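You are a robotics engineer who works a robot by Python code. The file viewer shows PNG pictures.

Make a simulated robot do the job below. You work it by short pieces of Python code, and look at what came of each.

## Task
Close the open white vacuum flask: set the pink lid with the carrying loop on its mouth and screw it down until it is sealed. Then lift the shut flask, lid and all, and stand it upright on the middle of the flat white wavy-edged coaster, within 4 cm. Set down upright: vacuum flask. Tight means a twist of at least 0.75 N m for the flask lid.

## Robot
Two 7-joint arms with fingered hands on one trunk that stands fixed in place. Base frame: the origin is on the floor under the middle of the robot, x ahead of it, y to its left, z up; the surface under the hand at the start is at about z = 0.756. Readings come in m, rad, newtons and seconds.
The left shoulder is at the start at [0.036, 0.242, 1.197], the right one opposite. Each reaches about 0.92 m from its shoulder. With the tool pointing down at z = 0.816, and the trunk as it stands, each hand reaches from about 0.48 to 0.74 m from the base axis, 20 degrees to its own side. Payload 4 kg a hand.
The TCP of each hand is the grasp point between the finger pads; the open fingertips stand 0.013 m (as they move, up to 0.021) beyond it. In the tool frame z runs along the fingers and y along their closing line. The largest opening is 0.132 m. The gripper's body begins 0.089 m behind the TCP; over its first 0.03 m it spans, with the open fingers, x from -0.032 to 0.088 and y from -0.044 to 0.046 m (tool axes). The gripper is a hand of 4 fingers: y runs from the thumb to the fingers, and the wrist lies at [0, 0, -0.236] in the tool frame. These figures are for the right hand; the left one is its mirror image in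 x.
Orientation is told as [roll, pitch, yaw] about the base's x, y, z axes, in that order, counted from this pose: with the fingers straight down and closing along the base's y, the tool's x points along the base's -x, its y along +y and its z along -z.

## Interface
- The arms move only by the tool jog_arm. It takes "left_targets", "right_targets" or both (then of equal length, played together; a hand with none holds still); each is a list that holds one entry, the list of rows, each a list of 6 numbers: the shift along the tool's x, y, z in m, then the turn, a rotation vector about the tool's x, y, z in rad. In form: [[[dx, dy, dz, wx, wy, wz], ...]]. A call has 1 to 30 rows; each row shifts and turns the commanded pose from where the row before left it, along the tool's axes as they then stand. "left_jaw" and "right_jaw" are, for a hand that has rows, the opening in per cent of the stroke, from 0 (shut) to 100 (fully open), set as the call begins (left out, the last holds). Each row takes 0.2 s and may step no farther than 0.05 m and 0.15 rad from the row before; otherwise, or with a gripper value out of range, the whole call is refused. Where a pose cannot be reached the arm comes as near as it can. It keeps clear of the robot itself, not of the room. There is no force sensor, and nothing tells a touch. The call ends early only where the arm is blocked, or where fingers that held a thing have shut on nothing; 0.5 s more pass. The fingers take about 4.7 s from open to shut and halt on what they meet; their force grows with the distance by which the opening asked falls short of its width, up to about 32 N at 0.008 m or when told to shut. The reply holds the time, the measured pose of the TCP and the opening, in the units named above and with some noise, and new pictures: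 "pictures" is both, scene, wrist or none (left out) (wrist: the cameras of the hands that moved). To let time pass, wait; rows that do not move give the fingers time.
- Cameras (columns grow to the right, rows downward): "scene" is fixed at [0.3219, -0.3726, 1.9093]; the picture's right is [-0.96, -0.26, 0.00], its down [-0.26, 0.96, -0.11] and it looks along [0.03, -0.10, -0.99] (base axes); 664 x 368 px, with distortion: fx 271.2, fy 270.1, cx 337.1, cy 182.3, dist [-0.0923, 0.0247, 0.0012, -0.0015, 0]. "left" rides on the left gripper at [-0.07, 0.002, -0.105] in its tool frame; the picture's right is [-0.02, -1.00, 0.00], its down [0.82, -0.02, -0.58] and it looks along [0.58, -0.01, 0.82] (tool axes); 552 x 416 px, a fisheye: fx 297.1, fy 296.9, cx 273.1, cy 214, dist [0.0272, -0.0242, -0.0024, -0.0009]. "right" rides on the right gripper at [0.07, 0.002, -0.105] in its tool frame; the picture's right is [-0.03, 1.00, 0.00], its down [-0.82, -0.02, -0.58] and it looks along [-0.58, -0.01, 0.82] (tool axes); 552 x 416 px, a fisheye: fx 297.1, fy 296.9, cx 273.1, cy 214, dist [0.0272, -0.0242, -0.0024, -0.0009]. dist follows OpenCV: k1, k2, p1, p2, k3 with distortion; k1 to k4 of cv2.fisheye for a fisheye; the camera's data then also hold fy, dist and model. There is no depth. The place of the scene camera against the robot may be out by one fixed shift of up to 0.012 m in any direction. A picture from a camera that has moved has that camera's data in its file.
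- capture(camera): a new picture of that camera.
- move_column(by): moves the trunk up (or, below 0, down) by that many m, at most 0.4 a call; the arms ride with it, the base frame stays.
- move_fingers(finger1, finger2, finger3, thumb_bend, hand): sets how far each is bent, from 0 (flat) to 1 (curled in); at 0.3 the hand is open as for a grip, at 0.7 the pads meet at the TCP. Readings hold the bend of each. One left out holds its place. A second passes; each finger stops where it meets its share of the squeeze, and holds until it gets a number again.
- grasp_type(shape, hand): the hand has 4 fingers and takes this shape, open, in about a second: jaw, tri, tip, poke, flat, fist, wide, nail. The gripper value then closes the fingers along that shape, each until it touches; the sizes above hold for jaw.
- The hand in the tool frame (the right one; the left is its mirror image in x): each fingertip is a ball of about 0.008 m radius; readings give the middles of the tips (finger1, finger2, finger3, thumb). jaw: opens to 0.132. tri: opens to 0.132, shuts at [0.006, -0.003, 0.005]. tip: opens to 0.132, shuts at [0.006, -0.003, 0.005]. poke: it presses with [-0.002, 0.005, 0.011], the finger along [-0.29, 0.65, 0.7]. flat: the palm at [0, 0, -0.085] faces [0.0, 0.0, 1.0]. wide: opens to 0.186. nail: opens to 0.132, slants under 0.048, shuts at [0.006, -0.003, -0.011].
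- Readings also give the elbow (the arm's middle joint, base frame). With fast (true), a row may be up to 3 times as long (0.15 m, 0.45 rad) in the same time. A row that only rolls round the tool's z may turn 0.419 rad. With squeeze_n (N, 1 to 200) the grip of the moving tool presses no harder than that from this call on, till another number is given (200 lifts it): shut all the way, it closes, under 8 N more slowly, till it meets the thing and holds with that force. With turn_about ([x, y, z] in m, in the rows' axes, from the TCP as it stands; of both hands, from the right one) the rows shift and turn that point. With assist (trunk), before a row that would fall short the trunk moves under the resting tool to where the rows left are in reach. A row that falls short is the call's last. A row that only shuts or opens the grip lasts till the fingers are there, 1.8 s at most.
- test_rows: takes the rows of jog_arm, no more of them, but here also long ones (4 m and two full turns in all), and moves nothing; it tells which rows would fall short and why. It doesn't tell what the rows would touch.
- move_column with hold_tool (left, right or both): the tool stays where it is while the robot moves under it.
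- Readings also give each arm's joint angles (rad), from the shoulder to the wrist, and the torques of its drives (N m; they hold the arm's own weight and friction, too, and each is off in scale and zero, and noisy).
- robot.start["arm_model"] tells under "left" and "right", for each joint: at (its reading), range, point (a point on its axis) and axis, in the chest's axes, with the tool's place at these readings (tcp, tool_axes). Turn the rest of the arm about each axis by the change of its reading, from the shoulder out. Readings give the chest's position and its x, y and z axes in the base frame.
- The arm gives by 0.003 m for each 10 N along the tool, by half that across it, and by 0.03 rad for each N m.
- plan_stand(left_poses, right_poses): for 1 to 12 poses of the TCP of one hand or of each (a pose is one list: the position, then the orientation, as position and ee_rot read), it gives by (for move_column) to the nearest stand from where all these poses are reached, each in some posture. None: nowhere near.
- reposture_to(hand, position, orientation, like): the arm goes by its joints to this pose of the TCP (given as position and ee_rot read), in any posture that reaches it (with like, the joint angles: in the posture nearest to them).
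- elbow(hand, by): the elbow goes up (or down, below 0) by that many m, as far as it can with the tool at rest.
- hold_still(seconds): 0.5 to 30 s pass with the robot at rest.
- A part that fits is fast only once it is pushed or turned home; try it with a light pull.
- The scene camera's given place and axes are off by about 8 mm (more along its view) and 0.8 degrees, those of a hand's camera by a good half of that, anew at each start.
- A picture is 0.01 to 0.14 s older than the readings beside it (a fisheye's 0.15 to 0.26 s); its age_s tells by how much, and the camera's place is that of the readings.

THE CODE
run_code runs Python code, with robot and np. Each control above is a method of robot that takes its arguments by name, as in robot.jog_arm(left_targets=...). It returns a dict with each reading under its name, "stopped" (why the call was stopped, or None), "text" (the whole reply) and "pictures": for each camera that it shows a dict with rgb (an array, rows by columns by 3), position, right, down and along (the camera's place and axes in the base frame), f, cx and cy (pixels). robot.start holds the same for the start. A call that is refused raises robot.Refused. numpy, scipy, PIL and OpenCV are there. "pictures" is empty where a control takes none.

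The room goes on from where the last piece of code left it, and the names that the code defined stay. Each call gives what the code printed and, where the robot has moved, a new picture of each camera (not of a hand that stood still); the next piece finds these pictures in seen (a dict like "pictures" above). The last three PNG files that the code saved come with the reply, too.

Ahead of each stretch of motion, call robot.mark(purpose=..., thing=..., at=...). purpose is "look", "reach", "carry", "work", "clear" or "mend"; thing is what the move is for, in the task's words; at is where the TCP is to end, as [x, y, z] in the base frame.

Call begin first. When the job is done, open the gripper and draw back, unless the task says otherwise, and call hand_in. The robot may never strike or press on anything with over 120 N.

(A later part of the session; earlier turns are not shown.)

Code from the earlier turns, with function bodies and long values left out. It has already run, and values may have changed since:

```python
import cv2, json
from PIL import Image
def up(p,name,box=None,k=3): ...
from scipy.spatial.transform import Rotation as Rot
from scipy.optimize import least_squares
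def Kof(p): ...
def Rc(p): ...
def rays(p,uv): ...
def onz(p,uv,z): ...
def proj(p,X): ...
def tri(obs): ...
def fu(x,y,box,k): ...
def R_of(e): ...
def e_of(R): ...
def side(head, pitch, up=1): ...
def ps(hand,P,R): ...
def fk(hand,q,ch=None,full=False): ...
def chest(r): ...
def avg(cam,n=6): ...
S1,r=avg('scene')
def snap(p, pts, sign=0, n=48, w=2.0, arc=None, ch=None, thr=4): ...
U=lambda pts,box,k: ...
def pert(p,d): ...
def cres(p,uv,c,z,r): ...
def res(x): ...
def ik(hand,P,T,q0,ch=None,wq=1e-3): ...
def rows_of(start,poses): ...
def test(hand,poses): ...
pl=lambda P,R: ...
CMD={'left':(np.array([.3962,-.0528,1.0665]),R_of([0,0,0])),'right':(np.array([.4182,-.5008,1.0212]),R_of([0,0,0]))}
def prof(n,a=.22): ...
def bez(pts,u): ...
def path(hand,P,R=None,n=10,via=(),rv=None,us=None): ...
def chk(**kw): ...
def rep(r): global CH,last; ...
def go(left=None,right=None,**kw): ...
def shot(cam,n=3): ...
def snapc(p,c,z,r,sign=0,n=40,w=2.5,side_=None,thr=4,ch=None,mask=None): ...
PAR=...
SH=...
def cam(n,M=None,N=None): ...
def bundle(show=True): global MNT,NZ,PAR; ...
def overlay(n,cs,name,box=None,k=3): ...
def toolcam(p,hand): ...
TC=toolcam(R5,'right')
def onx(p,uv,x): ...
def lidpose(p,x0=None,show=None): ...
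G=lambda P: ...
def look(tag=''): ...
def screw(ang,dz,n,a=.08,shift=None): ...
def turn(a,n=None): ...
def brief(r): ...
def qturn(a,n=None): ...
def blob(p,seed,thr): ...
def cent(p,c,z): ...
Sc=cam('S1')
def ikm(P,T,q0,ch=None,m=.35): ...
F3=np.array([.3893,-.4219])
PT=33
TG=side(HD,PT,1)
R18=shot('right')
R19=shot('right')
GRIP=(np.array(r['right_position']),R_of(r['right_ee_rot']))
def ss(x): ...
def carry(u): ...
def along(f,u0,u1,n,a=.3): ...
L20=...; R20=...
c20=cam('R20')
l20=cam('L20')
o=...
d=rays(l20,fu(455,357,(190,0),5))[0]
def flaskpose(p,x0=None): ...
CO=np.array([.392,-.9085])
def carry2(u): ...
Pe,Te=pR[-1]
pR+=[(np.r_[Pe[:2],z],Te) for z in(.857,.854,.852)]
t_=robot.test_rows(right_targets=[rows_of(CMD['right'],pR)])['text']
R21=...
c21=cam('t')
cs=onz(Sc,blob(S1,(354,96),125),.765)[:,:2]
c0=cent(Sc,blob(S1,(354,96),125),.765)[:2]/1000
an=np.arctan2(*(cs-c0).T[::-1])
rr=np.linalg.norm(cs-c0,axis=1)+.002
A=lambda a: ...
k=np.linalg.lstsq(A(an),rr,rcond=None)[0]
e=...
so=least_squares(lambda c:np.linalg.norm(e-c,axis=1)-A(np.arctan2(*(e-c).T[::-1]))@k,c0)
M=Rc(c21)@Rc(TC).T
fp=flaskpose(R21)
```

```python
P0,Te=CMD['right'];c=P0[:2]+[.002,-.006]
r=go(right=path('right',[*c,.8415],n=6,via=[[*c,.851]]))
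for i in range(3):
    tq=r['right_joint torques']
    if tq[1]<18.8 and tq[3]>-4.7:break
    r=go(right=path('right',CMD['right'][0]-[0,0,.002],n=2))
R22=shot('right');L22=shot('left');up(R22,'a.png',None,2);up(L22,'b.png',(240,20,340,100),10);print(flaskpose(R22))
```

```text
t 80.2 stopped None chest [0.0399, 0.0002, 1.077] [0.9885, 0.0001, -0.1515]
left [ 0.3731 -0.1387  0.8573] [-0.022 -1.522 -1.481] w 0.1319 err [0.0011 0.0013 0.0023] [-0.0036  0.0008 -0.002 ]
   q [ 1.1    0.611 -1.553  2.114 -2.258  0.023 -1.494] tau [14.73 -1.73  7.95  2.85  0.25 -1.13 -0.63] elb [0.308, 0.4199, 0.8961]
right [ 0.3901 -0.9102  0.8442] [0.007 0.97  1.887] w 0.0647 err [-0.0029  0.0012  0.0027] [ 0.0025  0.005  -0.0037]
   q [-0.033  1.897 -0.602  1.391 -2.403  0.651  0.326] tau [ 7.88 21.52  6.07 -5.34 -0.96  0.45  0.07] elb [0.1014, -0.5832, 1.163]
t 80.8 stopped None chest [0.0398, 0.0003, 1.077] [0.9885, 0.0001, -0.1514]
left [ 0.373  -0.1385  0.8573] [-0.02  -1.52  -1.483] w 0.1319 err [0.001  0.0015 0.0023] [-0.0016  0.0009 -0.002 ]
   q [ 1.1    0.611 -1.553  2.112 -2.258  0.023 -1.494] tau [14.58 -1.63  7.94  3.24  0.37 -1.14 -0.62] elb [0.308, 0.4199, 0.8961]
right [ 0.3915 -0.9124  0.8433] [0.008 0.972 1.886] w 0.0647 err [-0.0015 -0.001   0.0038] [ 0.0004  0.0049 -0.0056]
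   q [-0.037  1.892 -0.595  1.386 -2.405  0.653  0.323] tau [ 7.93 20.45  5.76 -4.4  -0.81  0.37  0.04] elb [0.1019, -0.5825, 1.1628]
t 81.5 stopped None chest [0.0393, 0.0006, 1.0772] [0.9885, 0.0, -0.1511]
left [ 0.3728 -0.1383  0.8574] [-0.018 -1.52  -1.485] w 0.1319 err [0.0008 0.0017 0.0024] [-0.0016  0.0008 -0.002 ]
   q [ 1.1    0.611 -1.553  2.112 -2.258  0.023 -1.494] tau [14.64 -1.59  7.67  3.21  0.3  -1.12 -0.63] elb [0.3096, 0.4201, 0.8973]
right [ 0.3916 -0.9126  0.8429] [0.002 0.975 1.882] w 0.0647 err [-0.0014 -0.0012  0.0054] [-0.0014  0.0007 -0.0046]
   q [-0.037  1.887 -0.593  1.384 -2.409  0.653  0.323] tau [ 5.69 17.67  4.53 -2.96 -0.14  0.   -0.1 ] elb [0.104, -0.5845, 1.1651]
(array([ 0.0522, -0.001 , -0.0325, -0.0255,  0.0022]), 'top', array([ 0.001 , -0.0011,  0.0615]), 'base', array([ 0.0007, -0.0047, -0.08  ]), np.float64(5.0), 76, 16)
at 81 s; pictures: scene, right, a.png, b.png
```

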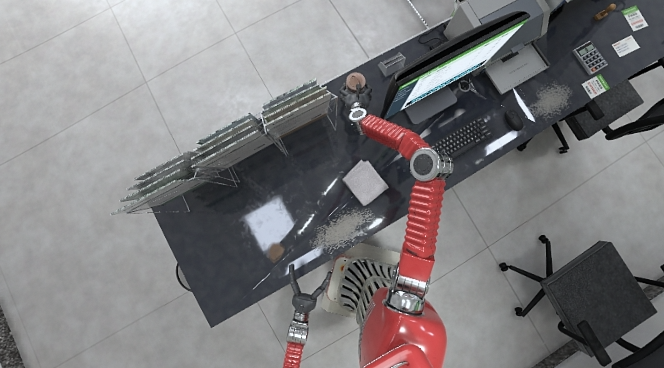

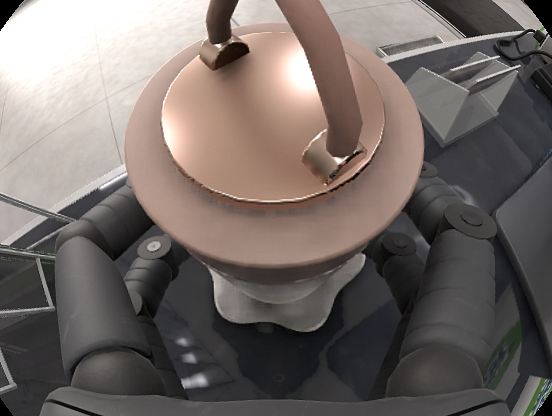

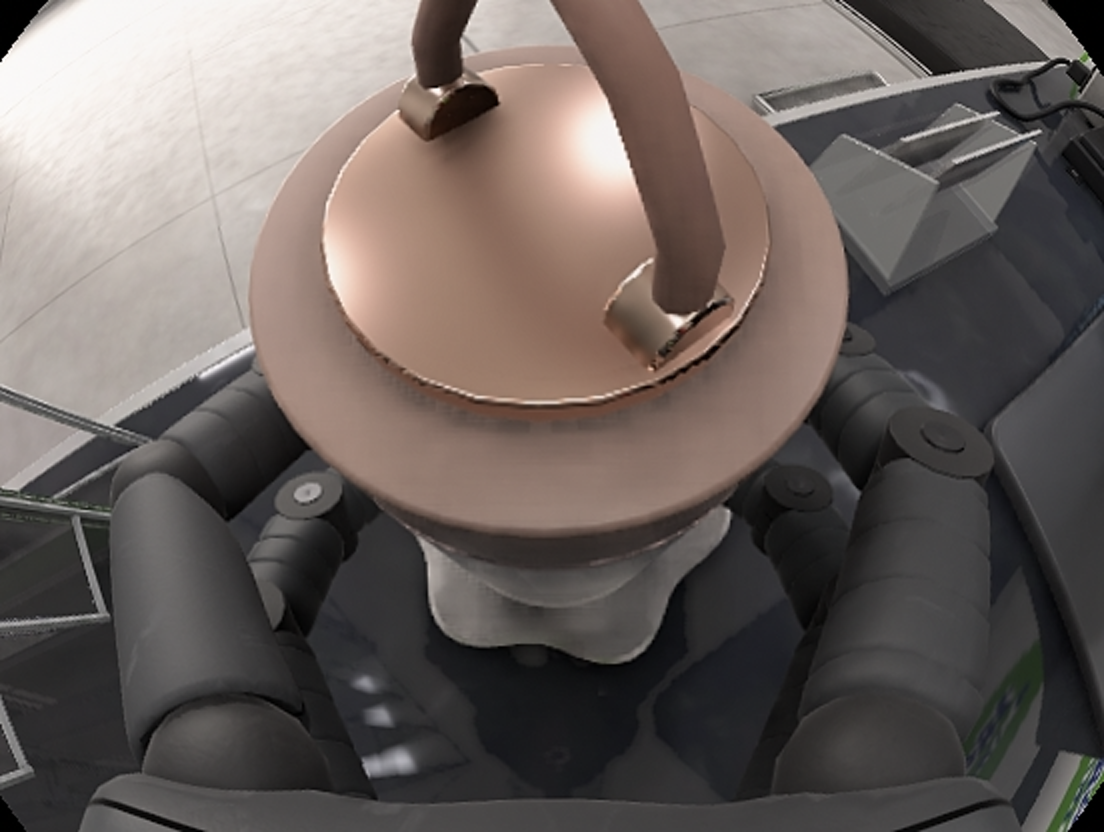

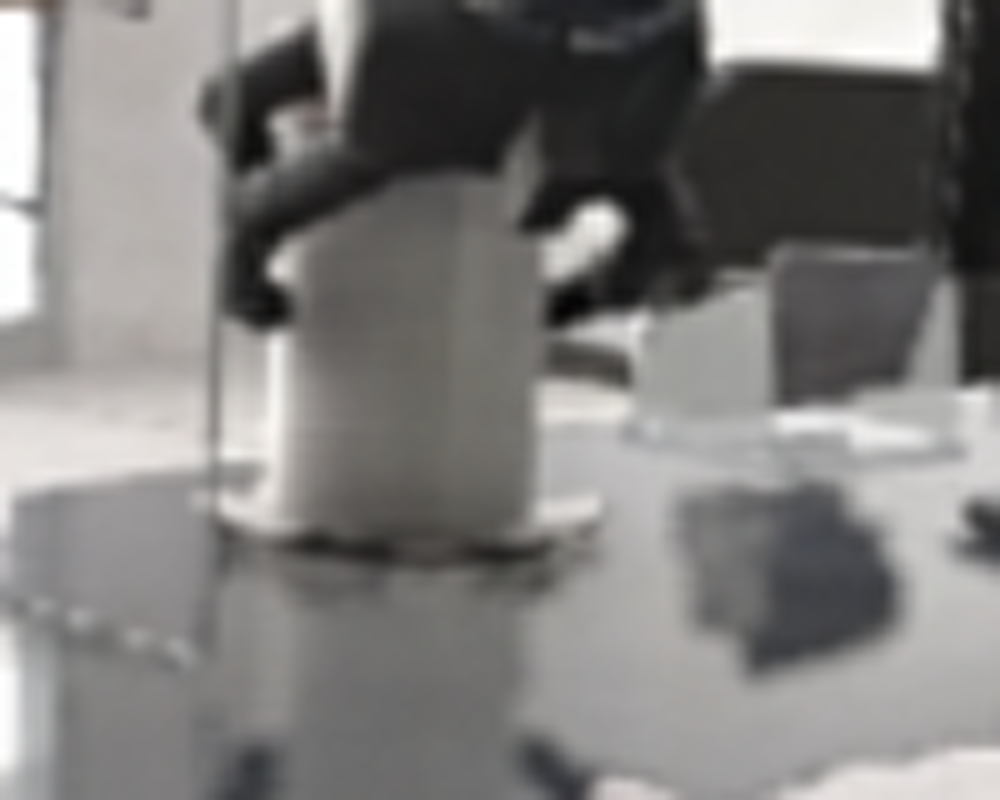

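```python
P0,Te=CMD['right'];b=np.array([-np.cos(np.radians(72)),np.sin(np.radians(72)),0]);Pe=P0+.27*b+[0,0,.08]
pR=[(P0,Te)]*8+path('right',Pe,n=17,us=prof(17,.35))
t_=robot.test_rows(right_targets=[rows_of(CMD['right'],pR)])['text'];print(t_)
if 'every row' in t_:
    robot.mark(purpose='clear',thing='vacuum flask',at=[float(v) for v in Pe])
    r=go(right=pR,right_jaw=73)
    R23=shot('right');L23=shot('left');S23=shot('scene');up(R23,'a.png',None,2);up(L23,'b.png',(230,0,340,100),9)
    Image.fromarray(cv2.resize(np.hstack([S1['rgb'][40:260,260:440],S23['rgb'][40:260,260:440]]),None,fx=4,fy=4,interpolation=cv2.INTER_CUBIC)).save('c.png')
```

```text
every row is in reach
right fingertips at the last pose, as now bent (base frame): [[0.275, -0.679, 0.931], [0.268, -0.66, 0.901], [0.346, -0.635, 0.901], [0.352, -0.654, 0.931]]
t 89.1 stopped None chest [0.0387, -0.0004, 1.0754] [0.9884, 0.0, -0.1518]
left [ 0.3729 -0.1384  0.8574] [-0.02  -1.52  -1.485] w 0.1319 err [0.0009 0.0016 0.0024] [-0.0016  0.0009 -0.004 ]
   q [ 1.1    0.611 -1.55   2.115 -2.258  0.024 -1.494] tau [14.36 -1.69  7.92  3.    0.26 -1.12 -0.65] elb [0.309, 0.418, 0.8963]
right [ 0.3094 -0.6532  0.9187] [0.002 0.975 1.883] w 0.0897 err [-0.0001  0.0014  0.0012] [-0.0014  0.0007 -0.0036]
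   q [ 0.353  2.311 -0.82   2.433 -2.478  1.171  0.784] tau [ 3.01 12.98  4.87 -2.47 -0.57  0.7  -0.01] elb [0.0352, -0.5199, 1.2959]
at 95 s; pictures: scene, right, a.png, b.png, c.png
```

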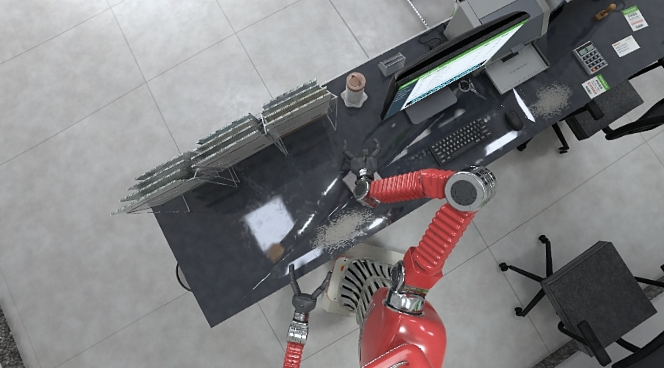

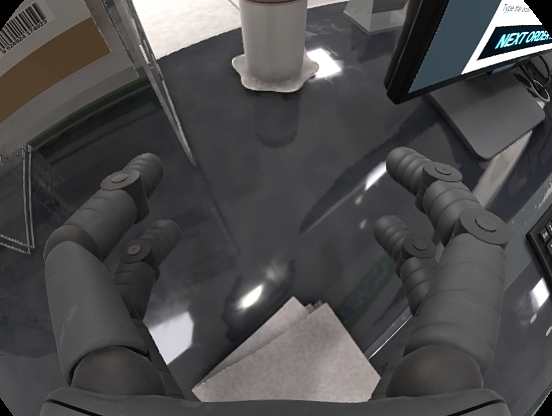

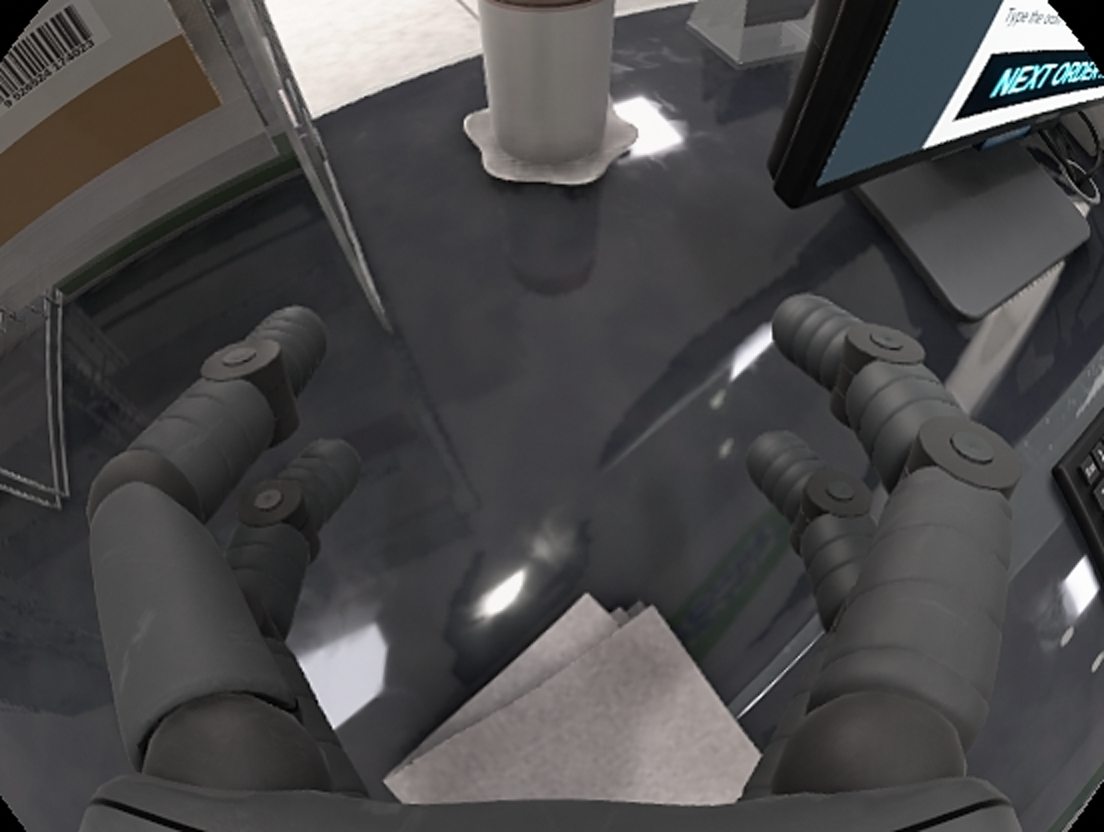

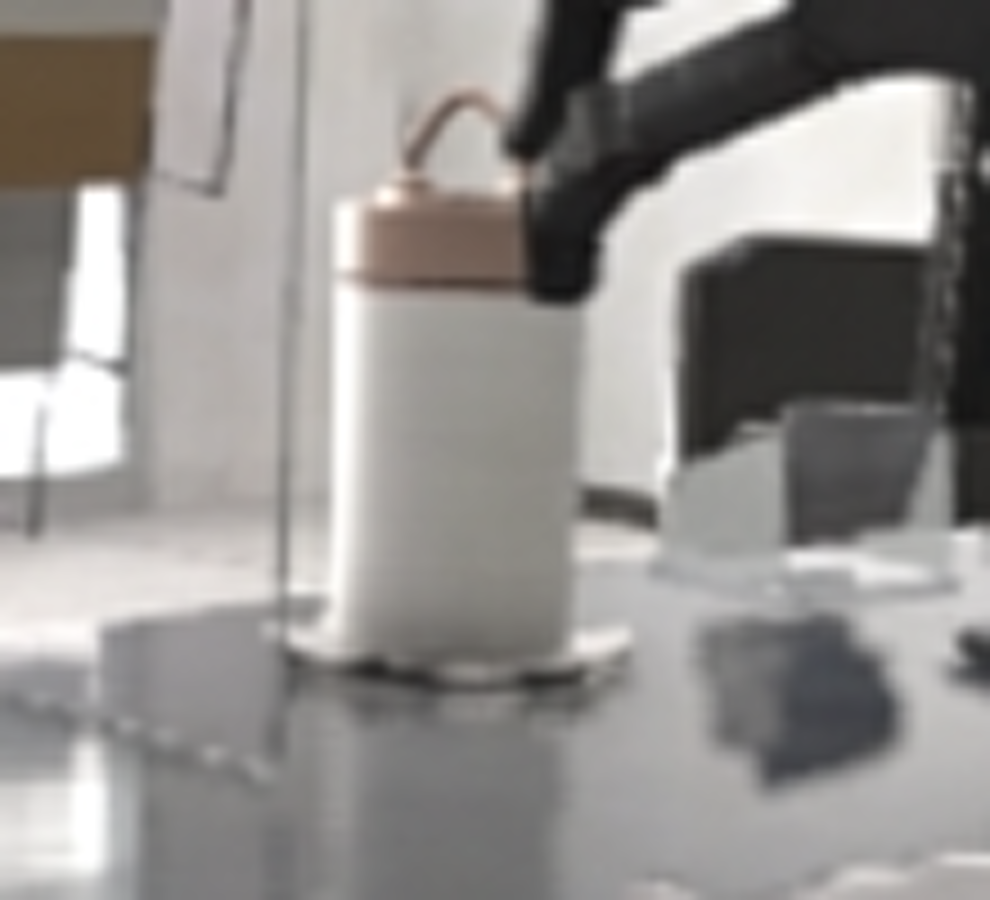

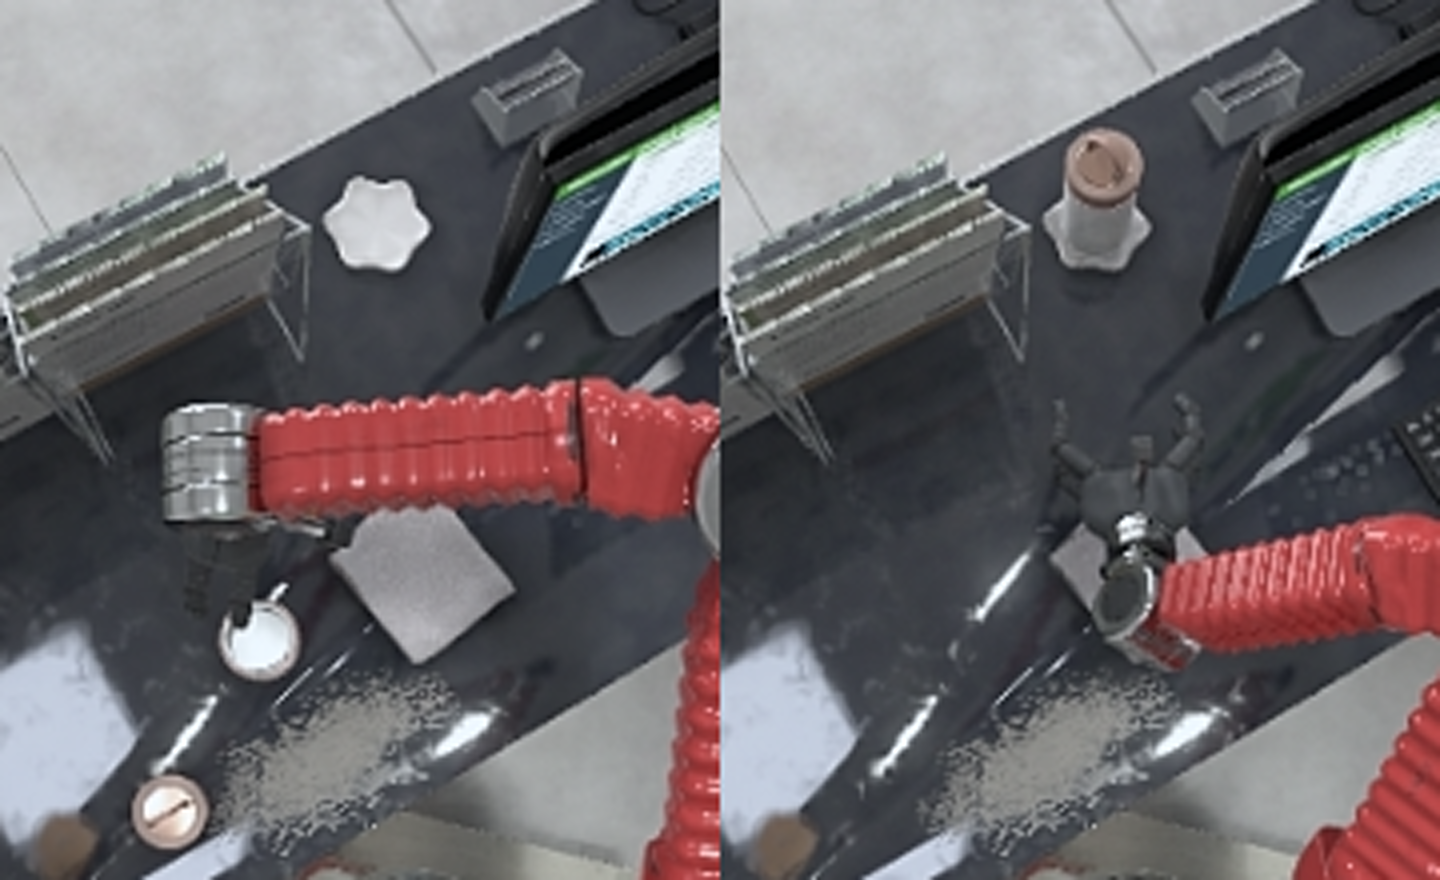

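Request:
hand_in()

```text
Handed in.
```

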